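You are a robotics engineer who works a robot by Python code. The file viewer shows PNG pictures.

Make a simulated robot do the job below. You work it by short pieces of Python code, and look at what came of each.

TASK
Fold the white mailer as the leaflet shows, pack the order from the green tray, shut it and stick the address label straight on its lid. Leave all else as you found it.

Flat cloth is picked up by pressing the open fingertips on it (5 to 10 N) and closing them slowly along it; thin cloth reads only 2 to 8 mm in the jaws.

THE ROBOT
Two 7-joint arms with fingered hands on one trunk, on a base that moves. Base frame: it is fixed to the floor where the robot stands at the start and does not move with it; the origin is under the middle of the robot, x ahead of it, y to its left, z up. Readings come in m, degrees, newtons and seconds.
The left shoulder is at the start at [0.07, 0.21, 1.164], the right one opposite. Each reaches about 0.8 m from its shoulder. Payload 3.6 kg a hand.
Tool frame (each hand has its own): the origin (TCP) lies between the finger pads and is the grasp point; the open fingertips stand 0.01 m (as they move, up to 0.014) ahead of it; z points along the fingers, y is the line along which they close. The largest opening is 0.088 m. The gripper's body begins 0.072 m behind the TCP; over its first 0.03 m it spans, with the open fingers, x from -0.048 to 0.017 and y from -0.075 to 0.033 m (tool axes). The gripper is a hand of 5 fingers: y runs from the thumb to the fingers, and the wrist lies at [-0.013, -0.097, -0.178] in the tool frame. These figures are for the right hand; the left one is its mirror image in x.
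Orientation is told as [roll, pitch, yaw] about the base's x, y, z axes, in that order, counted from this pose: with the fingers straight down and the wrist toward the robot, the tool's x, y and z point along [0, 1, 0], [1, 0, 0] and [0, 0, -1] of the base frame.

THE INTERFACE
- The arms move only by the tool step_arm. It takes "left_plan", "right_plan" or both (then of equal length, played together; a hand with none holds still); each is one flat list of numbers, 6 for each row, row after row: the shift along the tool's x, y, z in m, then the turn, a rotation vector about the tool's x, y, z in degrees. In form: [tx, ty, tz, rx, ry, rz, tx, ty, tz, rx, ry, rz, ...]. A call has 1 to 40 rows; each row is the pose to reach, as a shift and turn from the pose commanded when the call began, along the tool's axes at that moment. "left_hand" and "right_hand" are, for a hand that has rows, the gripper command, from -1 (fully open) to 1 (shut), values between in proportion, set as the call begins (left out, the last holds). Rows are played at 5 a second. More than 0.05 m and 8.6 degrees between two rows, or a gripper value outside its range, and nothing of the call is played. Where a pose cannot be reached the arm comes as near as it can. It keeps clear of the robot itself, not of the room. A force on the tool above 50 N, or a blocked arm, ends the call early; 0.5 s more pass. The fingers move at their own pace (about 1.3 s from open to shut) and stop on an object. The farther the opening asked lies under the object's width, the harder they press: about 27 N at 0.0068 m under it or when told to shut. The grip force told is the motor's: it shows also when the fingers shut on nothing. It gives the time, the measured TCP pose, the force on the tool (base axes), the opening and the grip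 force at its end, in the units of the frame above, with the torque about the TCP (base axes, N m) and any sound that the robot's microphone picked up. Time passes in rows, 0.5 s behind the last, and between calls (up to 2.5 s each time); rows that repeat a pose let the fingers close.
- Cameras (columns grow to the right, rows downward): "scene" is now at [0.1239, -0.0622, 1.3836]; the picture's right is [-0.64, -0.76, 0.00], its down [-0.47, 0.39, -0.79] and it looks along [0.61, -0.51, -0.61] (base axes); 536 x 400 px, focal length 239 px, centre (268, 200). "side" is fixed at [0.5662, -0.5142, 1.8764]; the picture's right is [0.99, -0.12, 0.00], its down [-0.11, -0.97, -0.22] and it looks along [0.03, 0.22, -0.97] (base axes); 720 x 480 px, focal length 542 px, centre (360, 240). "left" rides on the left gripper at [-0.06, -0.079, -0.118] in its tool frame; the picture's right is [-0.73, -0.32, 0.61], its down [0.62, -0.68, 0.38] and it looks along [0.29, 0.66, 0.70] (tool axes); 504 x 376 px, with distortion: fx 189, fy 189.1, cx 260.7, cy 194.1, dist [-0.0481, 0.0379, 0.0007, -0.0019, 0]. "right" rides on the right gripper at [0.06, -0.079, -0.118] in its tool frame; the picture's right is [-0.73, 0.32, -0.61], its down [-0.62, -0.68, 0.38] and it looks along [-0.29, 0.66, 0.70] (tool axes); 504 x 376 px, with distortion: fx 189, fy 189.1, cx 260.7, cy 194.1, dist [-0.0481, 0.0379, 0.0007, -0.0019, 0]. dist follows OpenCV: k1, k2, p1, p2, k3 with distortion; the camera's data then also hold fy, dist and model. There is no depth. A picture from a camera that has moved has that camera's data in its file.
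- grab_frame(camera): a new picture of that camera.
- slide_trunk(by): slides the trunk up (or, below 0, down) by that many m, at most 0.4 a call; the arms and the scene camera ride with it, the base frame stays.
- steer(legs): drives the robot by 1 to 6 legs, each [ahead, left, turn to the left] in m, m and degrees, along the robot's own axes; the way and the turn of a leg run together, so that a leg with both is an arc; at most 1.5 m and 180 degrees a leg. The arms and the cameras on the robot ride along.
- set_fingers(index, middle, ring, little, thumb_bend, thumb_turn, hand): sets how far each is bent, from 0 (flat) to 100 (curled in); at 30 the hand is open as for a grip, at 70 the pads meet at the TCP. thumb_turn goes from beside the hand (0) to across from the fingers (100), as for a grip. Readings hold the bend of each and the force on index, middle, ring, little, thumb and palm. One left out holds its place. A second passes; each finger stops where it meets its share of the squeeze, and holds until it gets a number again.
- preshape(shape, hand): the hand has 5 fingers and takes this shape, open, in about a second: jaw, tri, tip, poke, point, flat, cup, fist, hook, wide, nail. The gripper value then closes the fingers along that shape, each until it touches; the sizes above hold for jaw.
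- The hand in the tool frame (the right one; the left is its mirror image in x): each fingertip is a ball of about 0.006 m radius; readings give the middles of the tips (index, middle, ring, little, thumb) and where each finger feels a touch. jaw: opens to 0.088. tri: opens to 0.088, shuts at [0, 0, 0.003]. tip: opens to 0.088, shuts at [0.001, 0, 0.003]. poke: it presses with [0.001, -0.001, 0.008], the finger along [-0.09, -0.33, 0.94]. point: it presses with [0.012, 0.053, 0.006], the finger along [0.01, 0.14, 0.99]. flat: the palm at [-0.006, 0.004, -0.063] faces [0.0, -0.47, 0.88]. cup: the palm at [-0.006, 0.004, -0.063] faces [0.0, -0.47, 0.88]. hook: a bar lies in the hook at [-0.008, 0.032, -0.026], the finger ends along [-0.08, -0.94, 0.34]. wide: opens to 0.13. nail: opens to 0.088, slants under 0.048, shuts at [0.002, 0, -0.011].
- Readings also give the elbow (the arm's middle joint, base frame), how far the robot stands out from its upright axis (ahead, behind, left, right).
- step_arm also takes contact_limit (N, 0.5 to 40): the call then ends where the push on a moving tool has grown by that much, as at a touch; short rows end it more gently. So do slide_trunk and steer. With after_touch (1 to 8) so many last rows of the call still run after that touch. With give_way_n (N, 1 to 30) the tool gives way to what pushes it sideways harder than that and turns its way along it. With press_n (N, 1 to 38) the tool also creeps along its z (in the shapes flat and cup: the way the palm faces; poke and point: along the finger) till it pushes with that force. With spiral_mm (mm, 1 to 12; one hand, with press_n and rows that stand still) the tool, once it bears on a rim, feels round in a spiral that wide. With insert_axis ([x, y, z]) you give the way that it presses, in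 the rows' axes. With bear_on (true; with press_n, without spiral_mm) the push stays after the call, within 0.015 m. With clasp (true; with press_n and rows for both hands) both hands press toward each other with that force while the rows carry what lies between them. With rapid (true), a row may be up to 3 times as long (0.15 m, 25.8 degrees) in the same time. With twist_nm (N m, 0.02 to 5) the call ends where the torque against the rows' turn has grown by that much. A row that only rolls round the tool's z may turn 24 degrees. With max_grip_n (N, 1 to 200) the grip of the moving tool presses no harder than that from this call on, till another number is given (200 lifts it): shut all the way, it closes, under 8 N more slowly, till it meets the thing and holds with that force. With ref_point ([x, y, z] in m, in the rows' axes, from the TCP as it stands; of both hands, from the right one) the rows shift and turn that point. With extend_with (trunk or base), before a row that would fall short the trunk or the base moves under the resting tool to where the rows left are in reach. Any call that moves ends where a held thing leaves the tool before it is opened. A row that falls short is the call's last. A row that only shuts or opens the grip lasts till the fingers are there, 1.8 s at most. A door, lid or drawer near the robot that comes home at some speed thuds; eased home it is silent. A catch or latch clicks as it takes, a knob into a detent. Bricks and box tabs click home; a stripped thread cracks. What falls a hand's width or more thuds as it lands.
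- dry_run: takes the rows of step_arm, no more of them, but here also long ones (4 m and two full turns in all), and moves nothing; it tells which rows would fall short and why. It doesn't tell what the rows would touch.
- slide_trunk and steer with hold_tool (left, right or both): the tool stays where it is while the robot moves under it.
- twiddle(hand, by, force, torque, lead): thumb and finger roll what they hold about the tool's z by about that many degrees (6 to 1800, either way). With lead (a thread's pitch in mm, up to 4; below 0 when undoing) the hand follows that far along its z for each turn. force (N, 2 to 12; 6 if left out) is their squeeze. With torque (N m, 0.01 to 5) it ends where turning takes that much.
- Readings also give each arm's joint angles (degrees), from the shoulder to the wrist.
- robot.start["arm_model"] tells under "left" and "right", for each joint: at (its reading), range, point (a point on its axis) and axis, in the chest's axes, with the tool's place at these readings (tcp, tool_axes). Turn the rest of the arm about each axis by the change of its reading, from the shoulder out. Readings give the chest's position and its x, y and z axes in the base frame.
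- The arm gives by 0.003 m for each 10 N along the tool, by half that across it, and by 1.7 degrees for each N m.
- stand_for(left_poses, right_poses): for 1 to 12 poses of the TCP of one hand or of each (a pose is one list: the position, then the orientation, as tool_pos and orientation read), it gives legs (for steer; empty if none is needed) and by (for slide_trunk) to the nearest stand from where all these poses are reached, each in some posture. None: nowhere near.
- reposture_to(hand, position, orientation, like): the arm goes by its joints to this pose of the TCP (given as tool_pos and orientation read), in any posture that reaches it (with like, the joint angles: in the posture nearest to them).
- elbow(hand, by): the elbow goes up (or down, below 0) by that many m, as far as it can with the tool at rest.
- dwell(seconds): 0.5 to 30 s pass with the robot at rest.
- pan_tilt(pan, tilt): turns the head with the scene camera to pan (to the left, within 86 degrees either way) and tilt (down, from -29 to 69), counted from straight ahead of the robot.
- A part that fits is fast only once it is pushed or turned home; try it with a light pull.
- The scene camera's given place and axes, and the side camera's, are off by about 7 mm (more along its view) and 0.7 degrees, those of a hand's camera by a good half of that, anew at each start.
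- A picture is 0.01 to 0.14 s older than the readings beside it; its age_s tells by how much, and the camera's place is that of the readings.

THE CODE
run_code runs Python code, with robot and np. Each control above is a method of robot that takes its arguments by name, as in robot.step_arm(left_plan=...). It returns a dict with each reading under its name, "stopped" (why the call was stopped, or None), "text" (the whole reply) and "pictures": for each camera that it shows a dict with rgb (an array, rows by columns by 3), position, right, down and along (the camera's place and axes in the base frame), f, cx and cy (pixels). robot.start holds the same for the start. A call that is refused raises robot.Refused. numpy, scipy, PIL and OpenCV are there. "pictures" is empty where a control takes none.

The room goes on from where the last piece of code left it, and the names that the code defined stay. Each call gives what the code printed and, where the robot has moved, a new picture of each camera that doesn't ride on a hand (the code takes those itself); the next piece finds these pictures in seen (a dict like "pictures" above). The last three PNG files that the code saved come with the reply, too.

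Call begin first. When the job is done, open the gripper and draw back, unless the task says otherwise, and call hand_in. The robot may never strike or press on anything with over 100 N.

Request:
begin()

```text
The code runs in /workdir/runs/start0.
t: 0.0
left_tool_pos: [0.5664, -0.0552, 1.1485]
left_orientation: [0.0, 0.1, 0.0]
left_ft_force: [0.2, 0.2, 0.1]
left_ft_torque: [-0.02, -0.01, -0.02]
left_gripper_width: 0.0878
left_grasp_force: 0.0
left_shape: jaw
left_bend: [30.0, 30.0, 30.0, 30.0, 30.0, 97.0]
left_finger forces: [0.0, 0.0, 0.1, 0.0, 0.0, 0.0]
left_fingertips: [[-0.005, 0.0491, 0.0018], [0.0084, 0.0498, 0.003], [0.0234, 0.0505, 0.0], [0.0361, 0.0487, -0.0155], [0.0004, -0.0488, 0.0005]]
left_joint angles: [116.8, 8.2, -96.1, 79.6, 81.3, -80.8, 72.7]
left_elbow: [0.3481, 0.2262, 1.3007]
right_tool_pos: [0.3281, -0.3776, 1.0478]
right_orientation: [0.1, 0.1, 0.1]
right_ft_force: [0.0, 0.1, -0.3]
right_ft_torque: [-0.03, 0.0, 0.01]
right_gripper_width: 0.0875
right_grasp_force: 0.0
right_shape: jaw
right_bend: [30.0, 30.0, 30.0, 30.0, 30.0, 97.0]
right_finger forces: [0.0, 0.0, 0.0, 0.0, 0.0, 0.0]
right_fingertips: [[0.0051, 0.0491, 0.0018], [-0.009, 0.05, 0.0031], [-0.0232, 0.05, -0.0001], [-0.0354, 0.0479, -0.0167], [0.0002, -0.0496, 0.0008]]
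right_joint angles: [-57.6, 65.6, 81.8, 142.6, 81.2, -80.9, 28.8]
right_elbow: [-0.0142, -0.5038, 1.1074]
trunk travel left (down, up): [-0.7, 0.24]
robot x, y, heading: [0.0004, 0.0031, 0.3]
stands out: [0.63, 0.267, 0.286, 0.569]
chest position: [0.0015, -0.0022, 1.1636]
chest axes: [[1.0, 0.0, -0.002], [0.0, 1.0, 0.0016], [0.002, -0.0016, 1.0]]
head pan, tilt: [-40.1, 37.5]
at 0 s; pictures: scene, side
```

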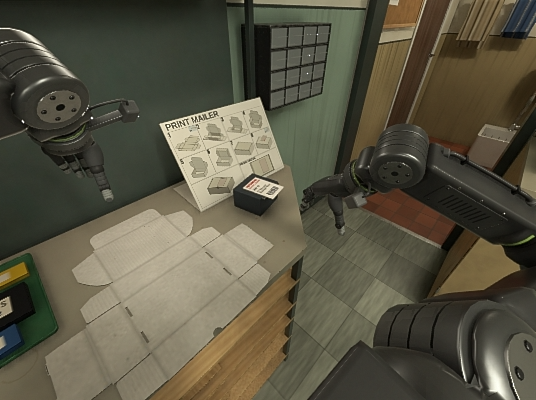

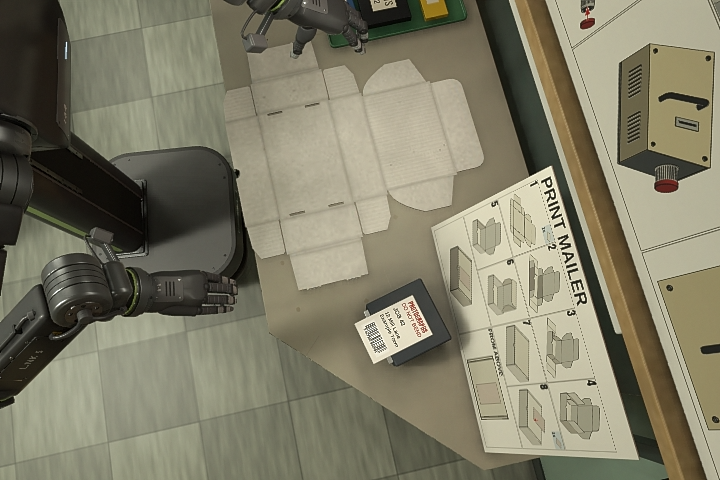

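```python
from PIL import Image
import cv2, time, json
print(robot.start.keys())
for k,p in robot.start['pictures'].items():
    print(k,{a:(b if a!='rgb' else b.shape) for a,b in p.items()})
print(robot.start['arm_model'])
def save(img,name,scale=1,crop=None):
    a=img
    if crop: a=a[crop[1]:crop[3],crop[0]:crop[2]]
    a=cv2.resize(a,None,fx=scale,fy=scale,interpolation=cv2.INTER_CUBIC)
    Image.fromarray(a).save(name)
P=robot.start['pictures']
save(np.rot90(P['side']['rgb'][150:480,420:650]).copy(),'a.png',4)
save(P['scene']['rgb'],'b.png',3,(0,80,320,400))
save(P['side']['rgb'],'c.png',3,(200,0,520,380))
```

```text
dict_keys(['stopped', 'text', 't', 'left_tool_pos', 'left_orientation', 'left_ft_force', 'left_ft_torque', 'left_gripper_width', 'left_grasp_force', 'left_shape', 'left_bend', 'left_finger forces', 'left_fingertips', 'left_joint angles', 'left_elbow', 'right_tool_pos', 'right_orientation', 'right_ft_force', 'right_ft_torque', 'right_gripper_width', 'right_grasp_force', 'right_shape', 'right_bend', 'right_finger forces', 'right_fingertips', 'right_joint angles', 'right_elbow', 'trunk travel left (down, up)', 'robot x, y, heading', 'stands out', 'chest position', 'chest axes', 'head pan, tilt', 'pictures', 'arm_model'])
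scene {'position': array([ 0.1239, -0.0622,  1.3836]), 'right': array([-0.6443, -0.7647,  0.    ]), 'down': array([-0.4669,  0.3934, -0.792 ]), 'along': array([ 0.6056, -0.5103, -0.6106]), 'f': 239.4, 'cx': 268.0, 'cy': 200.0, 'age_s': 0.025, 'rgb': (400, 536, 3)}
right {'position': array([ 0.2499, -0.317 ,  1.1663]), 'right': array([ 0.3256, -0.7264,  0.6053]), 'down': array([-0.6807, -0.6244, -0.3831]), 'along': array([ 0.6562, -0.2873, -0.6977]), 'f': 189.0, 'cx': 260.7, 'cy': 194.1, 'fy': 189.1, 'dist': array([-0.0481,  0.0379,  0.0007, -0.0019,  0.    ]), 'model': 'radial', 'age_s': 0.019, 'rgb': (376, 504, 3)}
left {'position': array([ 0.4864, -0.1158,  1.2659]), 'right': array([-0.3243, -0.7266, -0.6058]), 'down': array([-0.682 ,  0.6233, -0.3826]), 'along': array([ 0.6556,  0.289 , -0.6977]), 'f': 189.0, 'cx': 260.7, 'cy': 194.1, 'fy': 189.1, 'dist': array([-0.0481,  0.0379,  0.0007, -0.0019,  0.    ]), 'model': 'radial', 'age_s': 0.034, 'rgb': (376, 504, 3)}
side {'position': array([ 0.5662, -0.5142,  1.8764]), 'right': array([ 0.9934, -0.115 ,  0.    ]), 'down': array([-0.1121, -0.968 , -0.2246]), 'along': array([ 0.0258,  0.2231, -0.9745]), 'f': 541.6, 'cx': 360.0, 'cy': 240.0, 'age_s': 0.031, 'rgb': (480, 720, 3)}
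{'left': {'at': [116.78, 8.17, -96.05, 79.58, 81.26, -80.84, 72.68], 'range': [[-66.0, 170.0], [-23.0, 147.0], [-147.0, 147.0], [2.0, 144.0], [-164.0, 164.0], [-81.0, 81.0], [-172.0, 172.0]], 'point': [[0.0677, 0.1442, 0.0], [0.0677, 0.2122, -0.0001], [0.149, 0.2253, 0.0411], [0.3436, 0.2273, 0.1364], [0.3987, 0.1488, 0.1543], [0.4642, -0.0378, 0.1648], [0.4974, -0.0379, 0.1209]], 'axis': [[0.0, -1.0, 0.0016], [-0.4524, 0.0014, 0.8918], [-0.8828, -0.1428, -0.4475], [0.4365, 0.1029, -0.8938], [-0.3305, 0.9423, -0.0529], [-0.7607, -0.2991, -0.576], [-0.6041, 0.0017, 0.7969]], 'slides': [False, False, False, False, False, False, False], 'tcp': [0.5616, -0.0508, -0.0128], 'tool_axes': [[-0.0001, 1.0, -0.0022], [1.0, 0.0001, 0.0028], [0.0028, -0.0022, -1.0]]}, 'right': {'at': [-57.57, 65.61, 81.76, 142.63, 81.24, -80.94, 28.77], 'range': [[-66.0, 170.0], [-23.0, 147.0], [-147.0, 147.0], [2.0, 144.0], [-164.0, 164.0], [-81.0, 81.0], [-172.0, 172.0]], 'point': [[0.0677, -0.1405, 0.0005], [0.0677, -0.2084, 0.0006], [0.0357, -0.2923, -0.0197], [-0.0147, -0.4998, -0.0565], [0.0716, -0.4809, -0.0149], [0.227, -0.3866, 0.0636], [0.2602, -0.3866, 0.0198]], 'axis': [[0.0, -1.0, 0.0016], [-0.5379, 0.0014, 0.843], [-0.3481, -0.9111, -0.2206], [-0.4223, -0.0577, 0.9046], [0.7846, 0.4764, 0.3967], [0.3843, -0.8759, 0.2919], [0.604, -0.0006, -0.797]], 'slides': [False, False, False, False, False, False, False], 'tcp': [0.3244, -0.3742, -0.114], 'tool_axes': [[-0.0008, 1.0, -0.0014], [1.0, 0.0008, 0.0028], [0.0028, -0.0014, -1.0]]}}
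at 0 s; pictures: a.png, b.png, c.png
```

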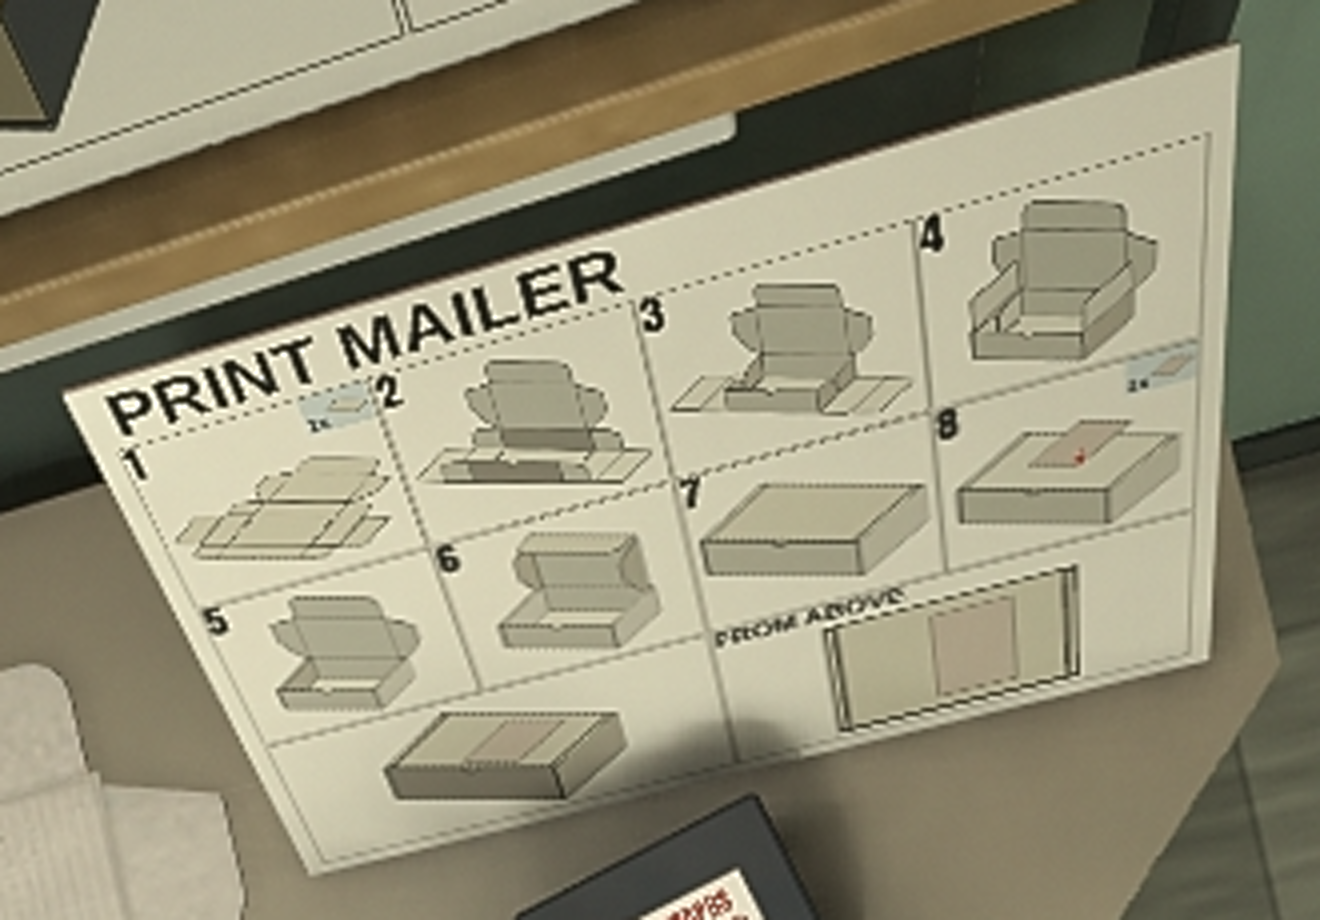

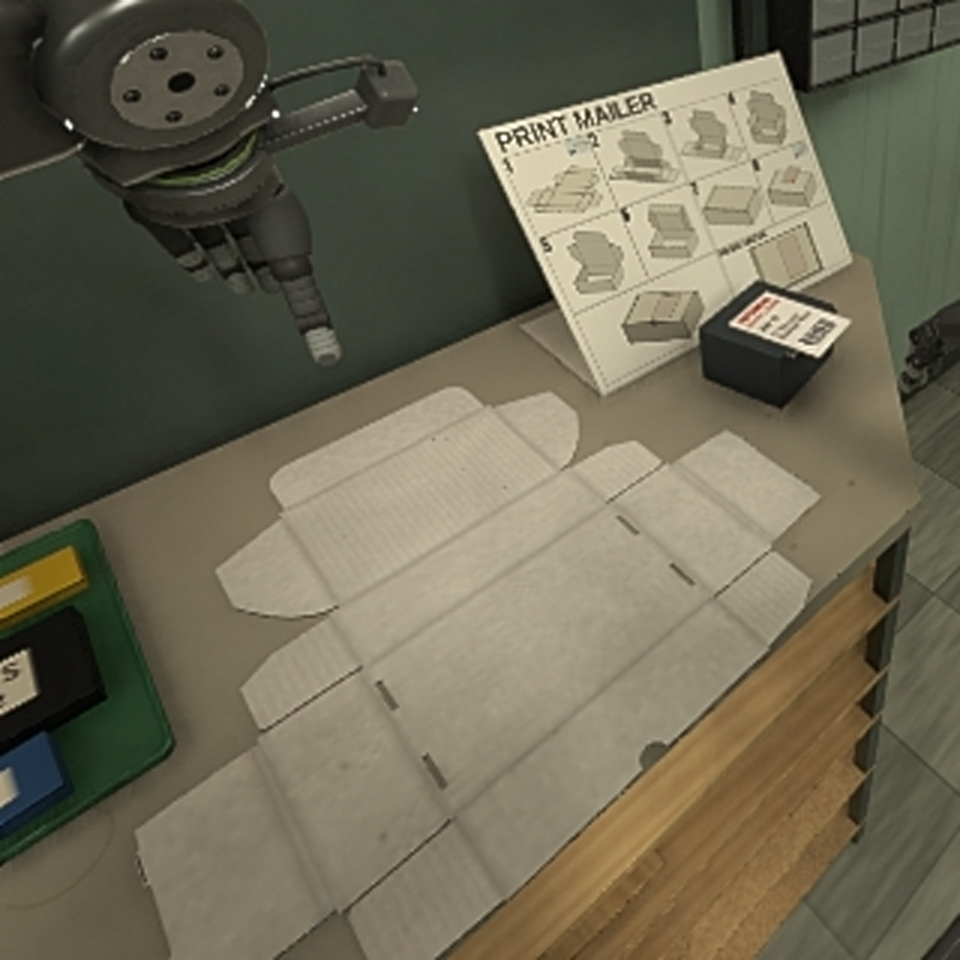

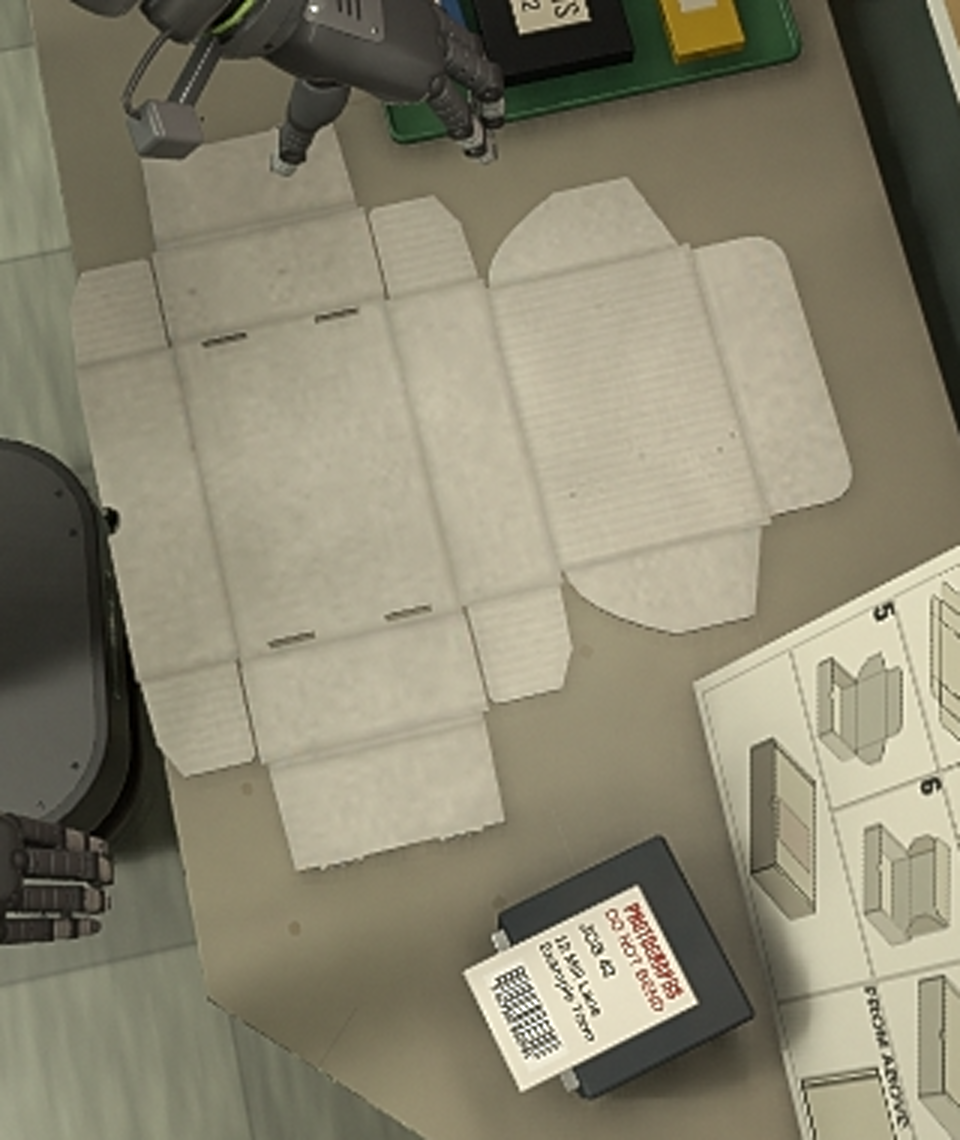

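```python
r=robot.pan_tilt(pan=15,tilt=50)
print(r['text'])
a=robot.grab_frame(camera='scene')
print(a.keys(), a['text'])
save(a['pictures']['scene']['rgb'],'a.png',2.5)
b=robot.grab_frame(camera='left'); save(b['pictures']['left']['rgb'],'b.png',2.5)
c=robot.grab_frame(camera='right'); save(c['pictures']['right']['rgb'],'c.png',2.5)
```

```text
t: 1.6
left_tool_pos: [0.5661, -0.0552, 1.1488]
left_orientation: [0.0, 0.1, 0.0]
left_ft_force: [0.1, -0.4, 0.3]
left_ft_torque: [-0.02, -0.03, -0.01]
left_gripper_width: 0.0878
left_grasp_force: 0.0
left_shape: jaw
left_bend: [30.0, 30.0, 30.0, 30.0, 30.0, 97.0]
left_finger forces: [0.1, 0.0, 0.1, 0.0, 0.0, 0.0]
left_fingertips: [[-0.005, 0.0491, 0.0018], [0.0084, 0.0498, 0.003], [0.0234, 0.0505, 0.0], [0.0361, 0.0487, -0.0155], [0.0004, -0.0488, 0.0005]]
left_joint angles: [116.8, 8.1, -96.0, 79.5, 81.3, -80.9, 72.6]
left_elbow: [0.3481, 0.2262, 1.3007]
right_tool_pos: [0.3277, -0.3774, 1.0479]
right_orientation: [0.2, 0.1, 0.1]
right_ft_force: [0.3, -0.4, 0.0]
right_ft_torque: [0.01, 0.02, 0.01]
right_gripper_width: 0.0875
right_grasp_force: 0.0
right_shape: jaw
right_bend: [30.0, 30.0, 30.0, 30.0, 30.0, 97.0]
right_finger forces: [0.0, 0.0, 0.0, 0.0, 0.0, 0.0]
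right_fingertips: [[0.0051, 0.0491, 0.0018], [-0.009, 0.05, 0.0031], [-0.0232, 0.05, -0.0001], [-0.0354, 0.0479, -0.0167], [0.0002, -0.0496, 0.0008]]
right_joint angles: [-57.5, 65.6, 81.8, 142.7, 81.4, -81.0, 28.8]
right_elbow: [-0.0142, -0.5038, 1.1074]
trunk travel left (down, up): [-0.7, 0.24]
robot x, y, heading: [0.0004, 0.0031, 0.3]
stands out: [0.63, 0.267, 0.286, 0.569]
chest position: [0.0015, -0.0021, 1.1636]
chest axes: [[1.0, 0.0, -0.002], [0.0, 1.0, 0.0016], [0.002, -0.0016, 1.0]]
head pan, tilt: [15.0, 50.0]
dict_keys(['stopped', 'text', 'taken', 'pictures']) taken
at 2 s; pictures: scene, side, a.png, b.png, c.png
```

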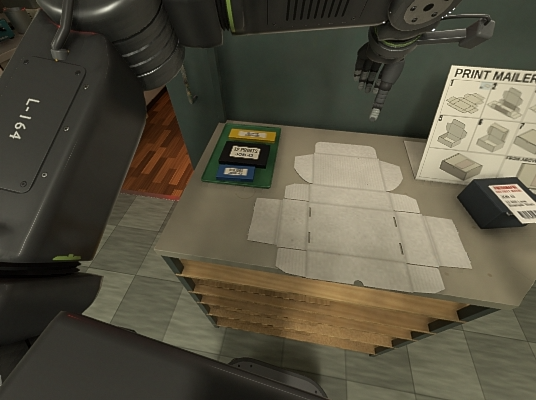

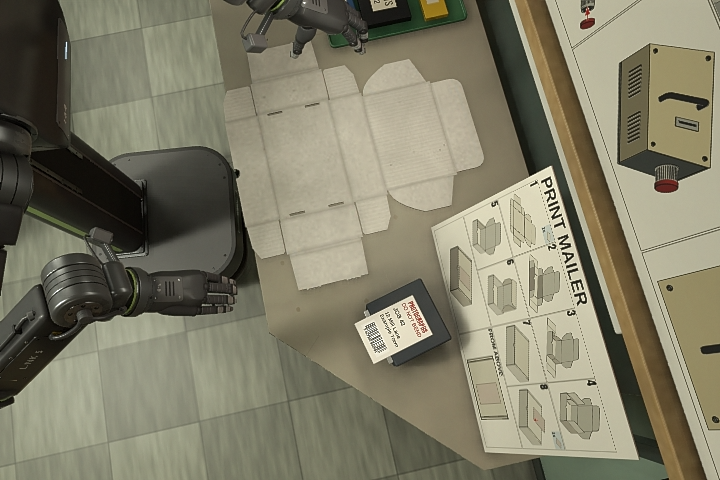

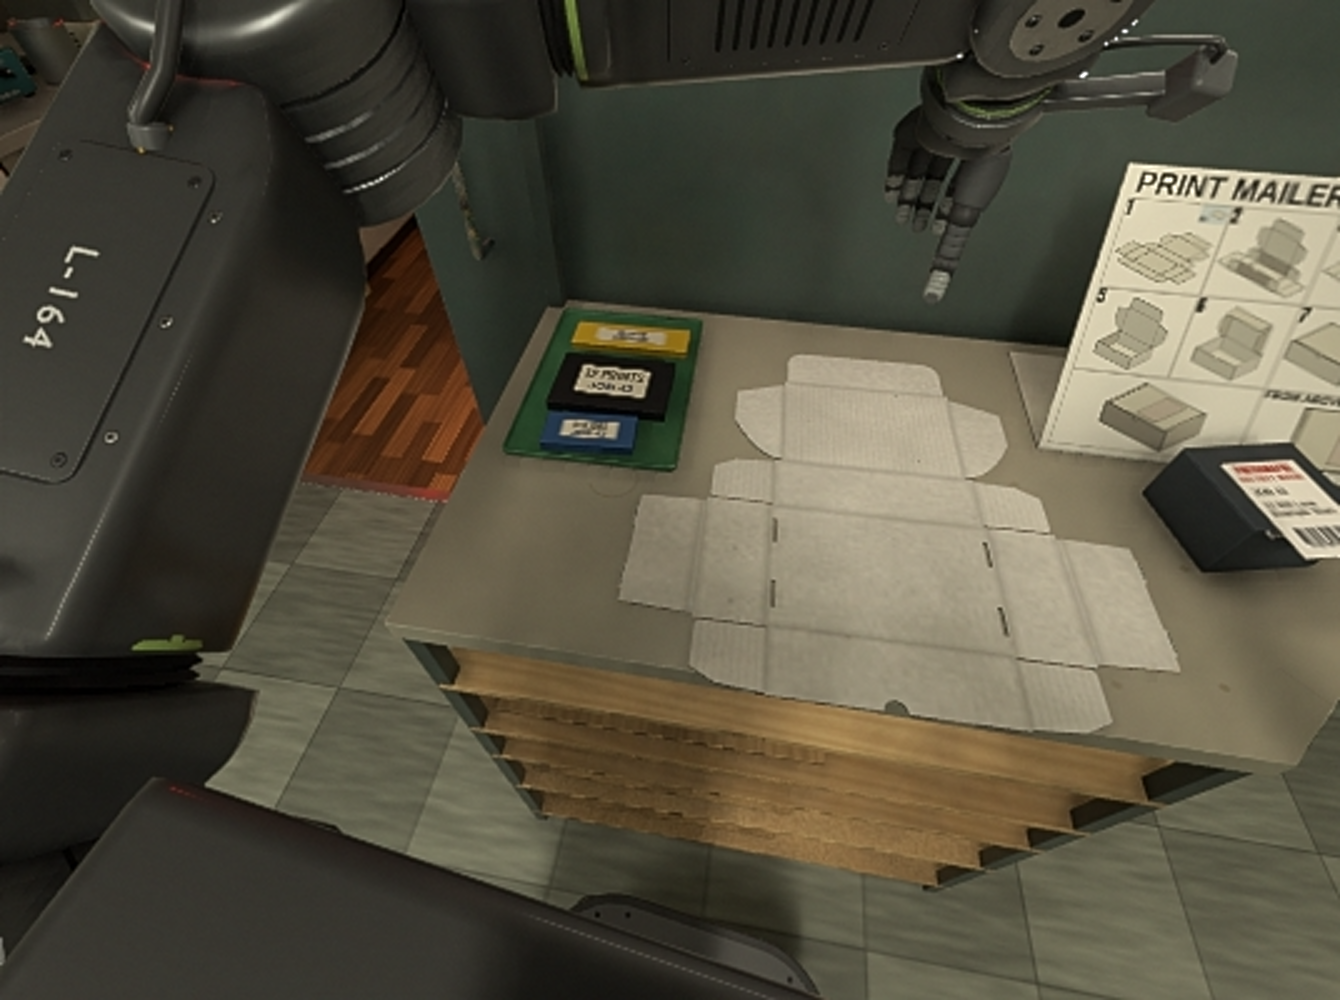

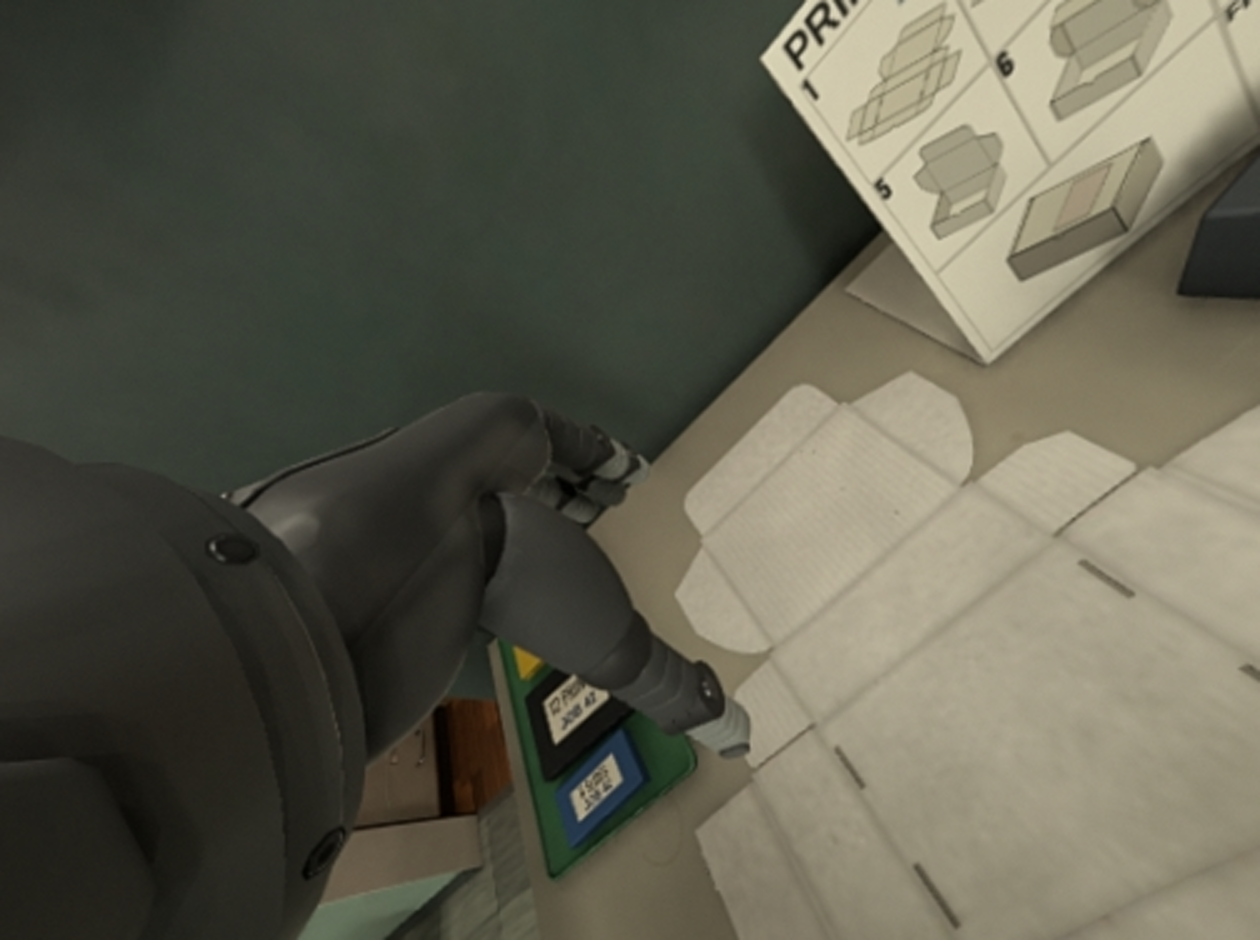

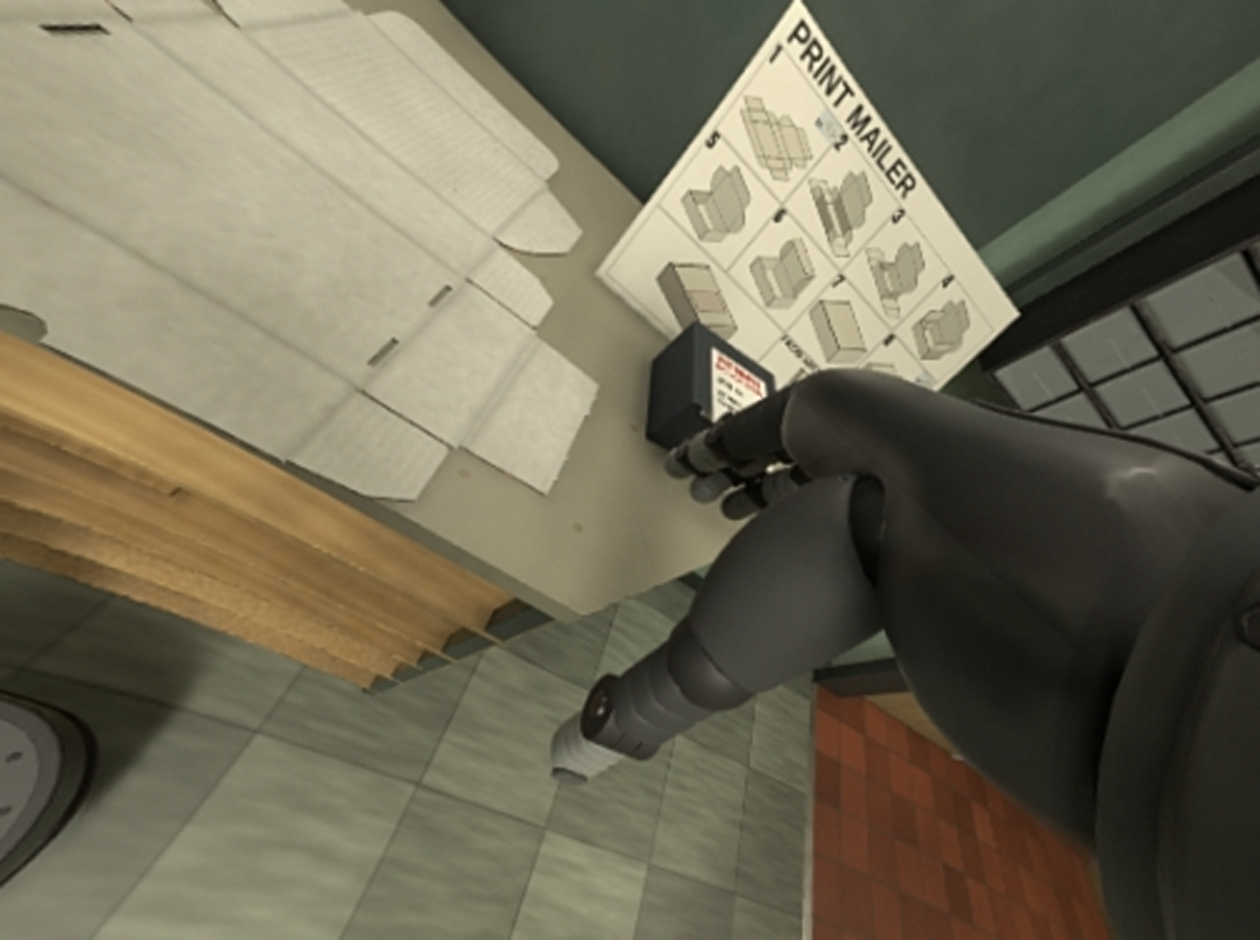

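```python
from scipy.spatial.transform import Rotation as Rot, Slerp
def Kof(p): return np.array([[p['f'],0,p['cx']],[0,p.get('fy',p['f']),p['cy']],[0,0,1.]])
def Rcam(p):
    M=np.stack([p['right'],p['down'],p['along']],1).astype(float)
    U,_,Vt=np.linalg.svd(M); return U@Vt
def ray(p,u,v):
    if 'dist' in p and p['dist'] is not None:
        xy=cv2.undistortPointsIter(np.array([[[u,v]]],float),Kof(p),np.array(p['dist'],float),None,None,(3,50,1e-9))[0,0]
    else: xy=np.array([(u-p['cx'])/p['f'],(v-p['cy'])/p['f']])
    d=Rcam(p)@np.array([xy[0],xy[1],1]); return np.array(p['position'],float),d/np.linalg.norm(d)
def proj(p,X):
    X=np.atleast_2d(np.array(X,float)); c=(X-p['position'])@Rcam(p)
    x=c[:,0]/c[:,2]; y=c[:,1]/c[:,2]
    if 'dist' in p:
        k1,k2,p1,p2,k3=p['dist']; r2=x*x+y*y; f=1+k1*r2+k2*r2*r2+k3*r2**3
        x,y=x*f+2*p1*x*y+p2*(r2+2*x*x), y*f+p1*(r2+2*y*y)+2*p2*x*y
    uv=np.stack([p['f']*x+p['cx'],p.get('fy',p['f'])*y+p['cy']],1)
    uv[c[:,2]<=0.005]=-1e4
    return uv
def onz(p,u,v,z):
    o,d=ray(p,u,v); return o+d*(z-o[2])/d[2]
def tri(obs):
    A=np.zeros((3,3));b=np.zeros(3);rs=[ray(*o) for o in obs]
    for o,d in rs:
        M=np.eye(3)-np.outer(d,d);A+=M;b+=M@o
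    X=np.linalg.solve(A,b)
    return X,[round(float(np.linalg.norm(np.cross(X-o,d))),4) for o,d in rs]
np.set_printoptions(precision=4,suppress=True,linewidth=160)
S0=P['side']; C0=P['scene']; C1=a['pictures']['scene']; L0=b['pictures']['left']; R0=c['pictures']['right']
def f(x,s,o=0): return (x+0.5)/s-0.5+o
# slots: right-far, right-near, left-far, left-near
sl={'rf':[(S0,f(408,3,200),f(611,3)),(C0,f(627,3),f(524,3,80)),(C1,f(988,2.5),f(554,2.5)),(L0,f(1106,2.5),f(578,2.5)),(R0,f(441,2.5),f(295,2.5))],
'rn':[(S0,f(291,3,200),f(639,3)),(C0,f(682,3),f(574,3,80)),(C1,f(1003,2.5),f(621,2.5)),(R0,f(383,2.5),f(351,2.5))],
'lf':[(S0,f(336,3,200),f(315,3)),(C0,f(387,3),f(695,3,80)),(C1,f(775,2.5),f(530,2.5)),(L0,f(850,2.5),f(767,2.5))],
'ln':[(S0,f(224,3,200),f(340,3)),(C0,f(434,3),f(771,3,80)),(C1,f(773,2.5),f(593,2.5)),(L0,f(937,2.5),f(895,2.5)),(R0,f(75,2.5),f(28,2.5))]}
for k,v in sl.items(): print(k,tri(v))
```

```text
rf (array([ 0.5508, -0.2053,  0.8627]), [0.0038, 0.0101, 0.0045, 0.0045, 0.0059])
rn (array([ 0.4753, -0.2151,  0.8609]), [0.0024, 0.0096, 0.0052, 0.0074])
lf (array([0.5254, 0.0065, 0.8658]), [0.0032, 0.0068, 0.0064, 0.004])
ln (array([ 0.456 , -0.0094,  0.8797]), [0.0036, 0.0114, 0.0191, 0.0076, 0.0374])
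at 2 s; pictures: none, as the robot has not moved
```

```python
def topview(p,z,xr=(0.28,0.95),yr=(-0.65,0.4),res=0.0008,grid=0.05,name=None):
    xs=np.arange(xr[1],xr[0],-res); ys=np.arange(yr[1],yr[0],-res)
    X,Y=np.meshgrid(xs,ys,indexing='ij')
    uv=proj(p,np.stack([X.ravel(),Y.ravel(),np.full(X.size,z)],1)).reshape(X.shape+(2,)).astype(np.float32)
    im=cv2.remap(p['rgb'],uv[...,0],uv[...,1],cv2.INTER_CUBIC)
    if grid:
        ov=im.copy()
        for x in np.arange(np.ceil(xr[0]/grid)*grid,xr[1],grid):
            i=int(round((xr[1]-x)/res)); cv2.line(ov,(0,i),(im.shape[1],i),(0,255,255),1); cv2.putText(im,'%.3f'%x,(0,i-2),0,0.4,(255,255,0),1);cv2.putText(ov,'%.3f'%x,(0,i-2),0,0.4,(255,255,0),1)
        for y in np.arange(np.ceil(yr[0]/grid)*grid,yr[1],grid):
            j=int(round((yr[1]-y)/res)); cv2.line(ov,(j,0),(j,im.shape[0]),(0,255,255),1); cv2.putText(im,'%.3f'%y,(j+2,12),0,0.4,(255,255,0),1);cv2.putText(ov,'%.3f'%y,(j+2,12),0,0.4,(255,255,0),1)
        im=cv2.addWeighted(im,0.75,ov,0.25,0)
    if name: Image.fromarray(im).save(name)
    return im
topview(S0,0.862,name='a.png'); topview(C1,0.862,name='b.png'); topview(L0,0.862,name='c.png');
```

```text
at 2 s; pictures: a.png, b.png, c.png
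```

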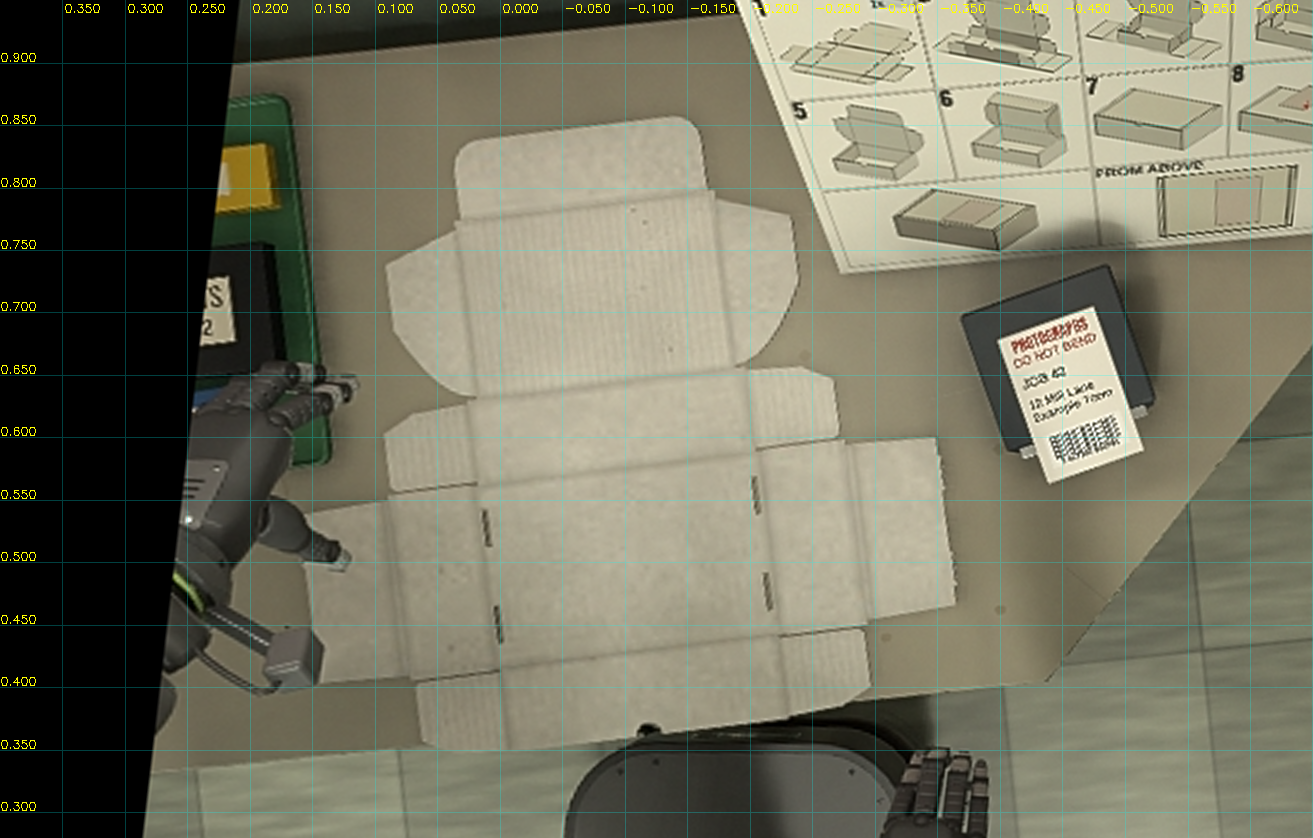

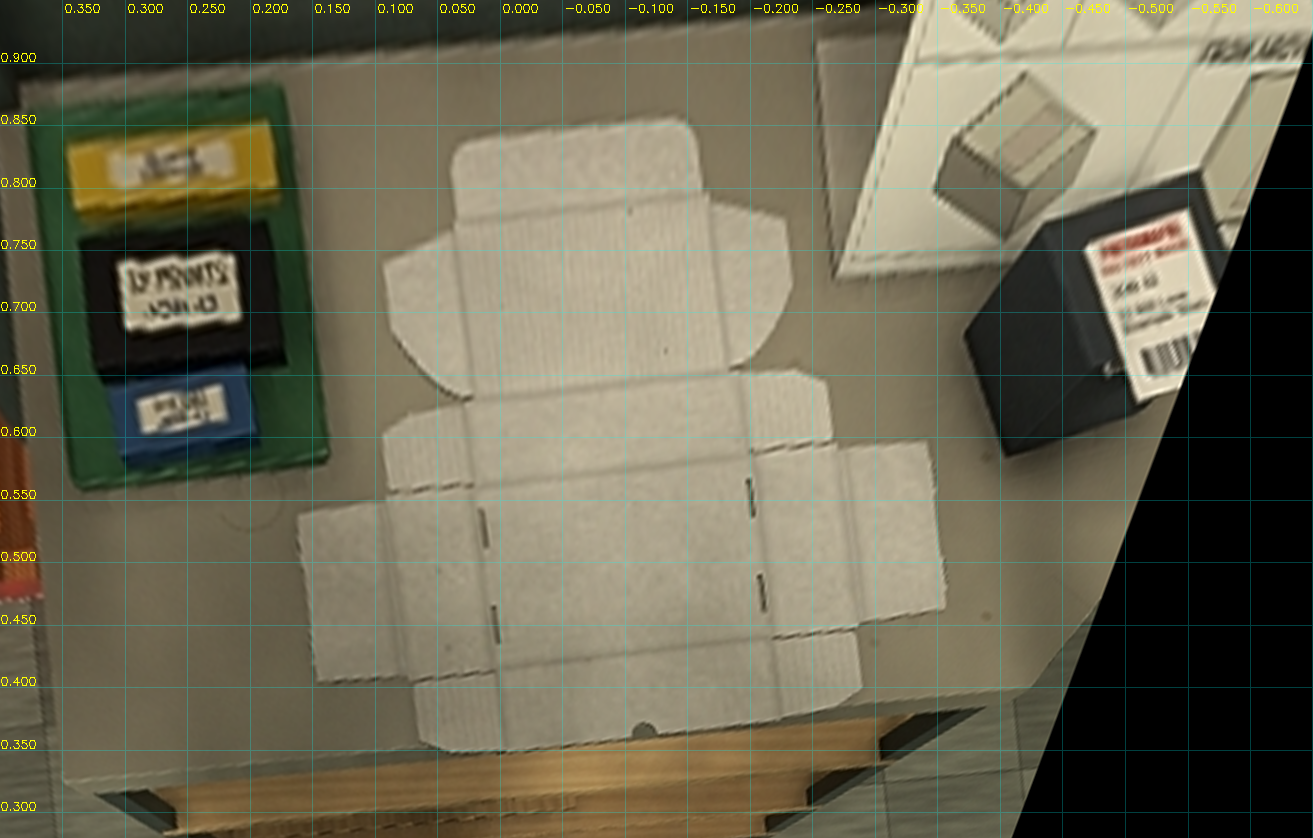

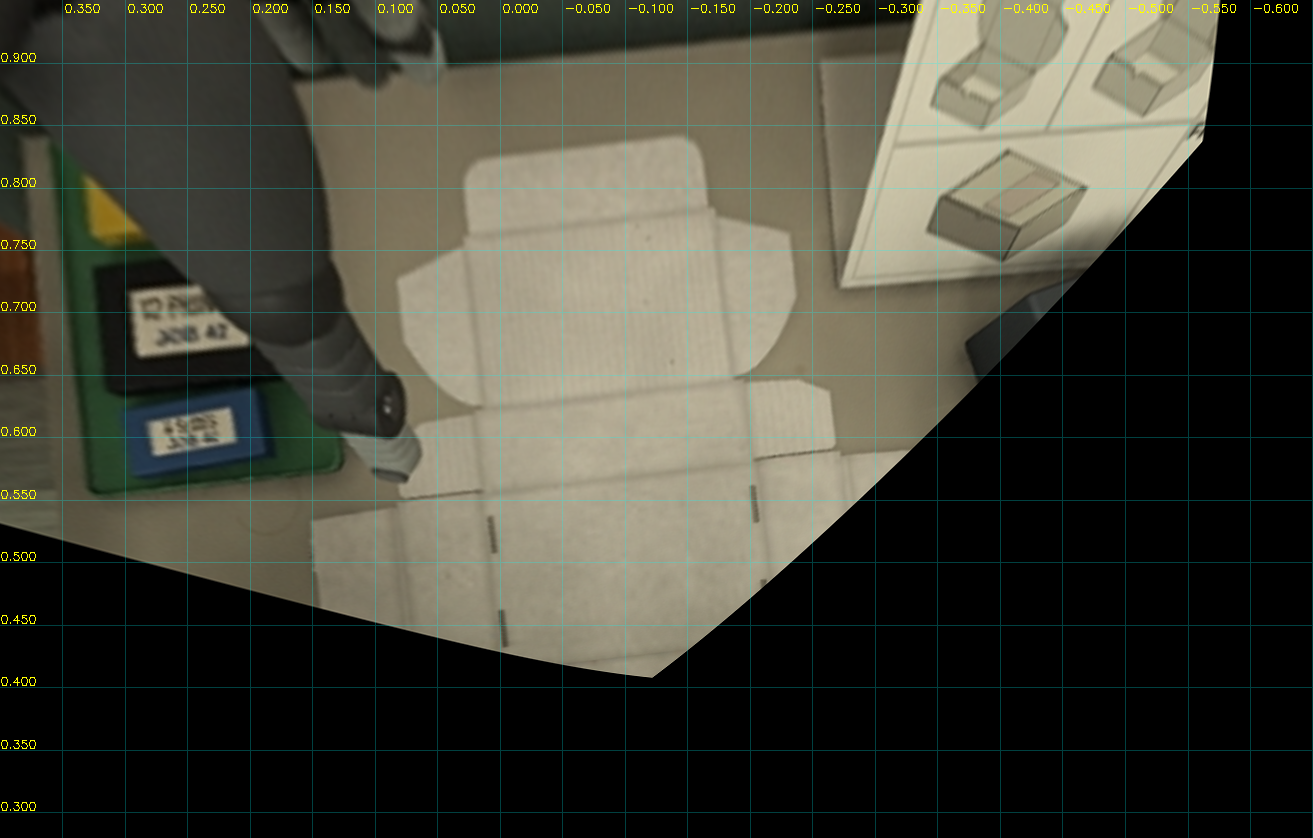

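```python
RB=np.array([[0,1,0],[1,0,0],[0,0,-1.]]).T
def Rof(o): return Rot.from_euler('xyz',o,degrees=True).as_matrix()@RB
def Oof(R): return Rot.from_matrix(R@RB.T).as_euler('xyz',degrees=True)
def rot(axis,deg):
    a=np.array(axis,float); return Rot.from_rotvec(a/np.linalg.norm(a)*np.radians(deg)).as_matrix()
AM=robot.start['arm_model']
ST={'r':r}
def upd(r):
    if 'left_tool_pos' in r: ST['r']=r
    return r
def pose(h,r=None):
    r=r or ST['r']; return np.array(r[h+'_tool_pos'],float),Rof(r[h+'_orientation'])
def chest(r=None):
    r=r or ST['r']; return np.array(r['chest position'],float),np.array(r['chest axes'],float).T
def fk(h,q,full=False):
    m=AM[h]; R=np.eye(3); t=np.zeros(3); pts=[];axs=[]
    for i in range(7):
        a=np.array(m['axis'][i]); a=a/np.linalg.norm(a); p=np.array(m['point'][i])
        pts.append(R@p+t); axs.append(R@a)
        th=np.radians(q[i]-m['at'][i]); K=np.array([[0,-a[2],a[1]],[a[2],0,-a[0]],[-a[1],a[0],0]])
        Ri=np.eye(3)+np.sin(th)*K+(1-np.cos(th))*K@K
        t=R@(p-Ri@p)+t; R=R@Ri
    pos=R@np.array(m['tcp'])+t; Rt=R@np.array(m['tool_axes']).T
    return (pos,Rt,np.array(pts),np.array(axs)) if full else (pos,Rt)
def ik(h,p,R,q0,ch=None,it=60):
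    cp,cR=ch or chest(); p=cR.T@(np.array(p)-cp); R=cR.T@R
    rg=np.array(AM[h]['range']); q=np.array(q0,float); mid=rg.mean(1); half=(rg[:,1]-rg[:,0])/2
    for k in range(it):
        pos,Rt,pts,axs=fk(h,q,True)
        e=np.r_[p-pos,0.3*Rot.from_matrix(R@Rt.T).as_rotvec()]
        J=np.vstack([np.cross(axs,pos-pts).T,0.3*axs.T])
        act=np.ones(7)
        for _ in range(3):
            Ja=J*act; Ji=Ja.T@np.linalg.inv(Ja@Ja.T+1e-4*np.eye(6))
            x=(q-mid)/half; g=-np.sign(x)*np.abs(x)**7*0.15*(k<it-12)
            dq=np.degrees(Ji@e+(np.eye(7)-Ji@Ja)@(g*act))
            bad=((q>=rg[:,1]-1e-6)&(dq>0))|((q<=rg[:,0]+1e-6)&(dq<0))
            if not (bad&(act>0)).any(): break
            act[bad]=0
        m=np.abs(dq).max()
        if m>15: dq*=15/m
        q=np.clip(q+dq,rg[:,0],rg[:,1])
        if m<0.02 : break
    pos,Rt,pts,axs=fk(h,q,True)
    return q,np.linalg.norm(p-pos),np.degrees(np.linalg.norm(Rot.from_matrix(R@Rt.T).as_rotvec())),np.min(np.minimum(q-rg[:,0],rg[:,1]-q)),cp+pts@cR.T
for h in ('left','right'):
    cp,cR=chest(); p,R=fk(h,ST['r'][h+'_joint angles']); print(cp+cR@p,Oof(cR@R),pose(h)[0])
# reach survey for right hand w/ chest heights
for cz in (1.164,1.28,1.40):
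  print('chest',cz)
  for o in ([0,0,0],[0,-20,0],[0,-45,0],[0,-90,0],[0,20,0],[0,0,45],[0,0,90],[0,0,-45],[30,0,90],[60,0,90],[90,0,90]):
    out=[]
    for pp in ([0.4,-0.1,0.9],[0.5,-0.1,0.9],[0.6,-0.1,0.9],[0.72,-0.1,0.9]):
        q,ep,er,mg,_=ik('right',pp,Rof(o),[20,40,60,90,50,-30,20],(np.array([0,0,cz]),np.eye(3)))
        out.append('%.3f/%.0f/m%.0f'%(ep,er,mg))
    print(o,out)
```

```text
[ 0.5629 -0.0532  1.15  ] [-0.0011 -0.0256 -0.0389] [ 0.5661 -0.0552  1.1488]
[ 0.3253 -0.3755  1.0486] [ 0.094  -0.0277  0.1139] [ 0.3277 -0.3774  1.0479]
chest 1.164
[0, 0, 0] ['0.000/0/m5', '0.000/0/m11', '0.000/0/m14', '0.000/0/m13']
[0, -20, 0] ['0.000/0/m0', '0.000/0/m6', '0.000/0/m10', '0.000/0/m24']
[0, -45, 0] ['0.000/0/m6', '0.000/0/m19', '0.000/0/m21', '0.000/0/m16']
[0, -90, 0] ['0.000/0/m28', '0.000/0/m26', '0.000/0/m24', '0.003/0/m6']
[0, 20, 0] ['0.000/0/m13', '0.000/0/m15', '0.000/0/m15', '0.030/1/m6']
[0, 0, 45] ['0.000/0/m10', '0.000/0/m19', '0.000/0/m20', '0.000/0/m16']
[0, 0, 90] ['0.000/0/m19', '0.000/0/m17', '0.000/0/m12', '0.062/4/m1']
[0, 0, -45] ['0.045/12/m0', '0.048/12/m0', '0.040/7/m0', '0.004/0/m4']
[30, 0, 90] ['0.000/0/m11', '0.000/0/m1', '0.034/7/m0', '0.106/16/m0']
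[60, 0, 90] ['0.096/25/m0', '0.075/30/m0', '0.086/35/m0', '0.125/41/m0']
[90, 0, 90] ['0.100/21/m0', '0.083/103/m0', '0.121/136/m0', '0.378/111/m0']
chest 1.28
[0, 0, 0] ['0.000/0/m2', '0.000/0/m2', '0.000/0/m9', '0.000/0/m17']
[0, -20, 0] ['0.000/0/m17', '0.000/0/m24', '0.000/0/m24', '0.000/0/m19']
[0, -45, 0] ['0.000/0/m7', '0.000/0/m4', '0.000/0/m4', '0.000/0/m7']
[0, -90, 0] ['0.000/0/m10', '0.000/0/m11', '0.002/0/m0', '0.072/4/m13']
[0, 20, 0] ['0.000/0/m12', '0.000/0/m15', '0.000/0/m14', '0.048/3/m6']
[0, 0, 45] ['0.000/0/m16', '0.000/0/m20', '0.000/0/m23', '0.028/1/m7']
[0, 0, 90] ['0.000/0/m20', '0.000/0/m18', '0.000/0/m11', '0.092/5/m0']
[0, 0, -45] ['0.008/2/m0', '0.008/2/m0', '0.000/0/m0', '0.034/1/m6']
[30, 0, 90] ['0.000/0/m13', '0.000/0/m1', '0.048/7/m0', '0.135/17/m4']
[60, 0, 90] ['0.043/20/m0', '0.063/25/m0', '0.092/30/m0', '0.152/37/m0']
[90, 0, 90] ['0.094/39/m0', '0.106/45/m0', '0.119/50/m0', '0.183/54/m0']
chest 1.4
[0, 0, 0] ['0.000/0/m24', '0.000/0/m23', '0.000/0/m21', '0.051/2/m11']
[0, -20, 0] ['0.000/0/m14', '0.000/0/m17', '0.000/0/m15', '0.028/1/m7']
[0, -45, 0] ['0.000/0/m27', '0.000/0/m22', '0.000/0/m20', '0.058/3/m15']
[0, -90, 0] ['0.018/10/m0', '0.031/9/m0', '0.071/10/m7', '0.152/8/m9']
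[0, 20, 0] ['0.000/0/m1', '0.000/0/m5', '0.000/0/m19', '0.090/3/m0']
[0, 0, 45] ['0.000/0/m23', '0.000/0/m26', '0.000/0/m31', '0.098/3/m2']
[0, 0, 90] ['0.000/0/m20', '0.000/0/m17', '0.034/2/m14', '0.136/5/m12']
[0, 0, -45] ['0.000/0/m7', '0.000/0/m8', '0.000/0/m11', '0.093/4/m8']
[30, 0, 90] ['0.000/0/m11', '0.024/5/m0', '0.099/8/m0', '0.191/11/m1']
[60, 0, 90] ['0.039/15/m0', '0.066/23/m0', '0.133/27/m0', '0.205/33/m0']
[90, 0, 90] ['0.090/35/m0', '0.118/41/m0', '0.156/46/m0', '0.229/52/m0']
at 2 s; pictures: none, as the robot has not moved
```

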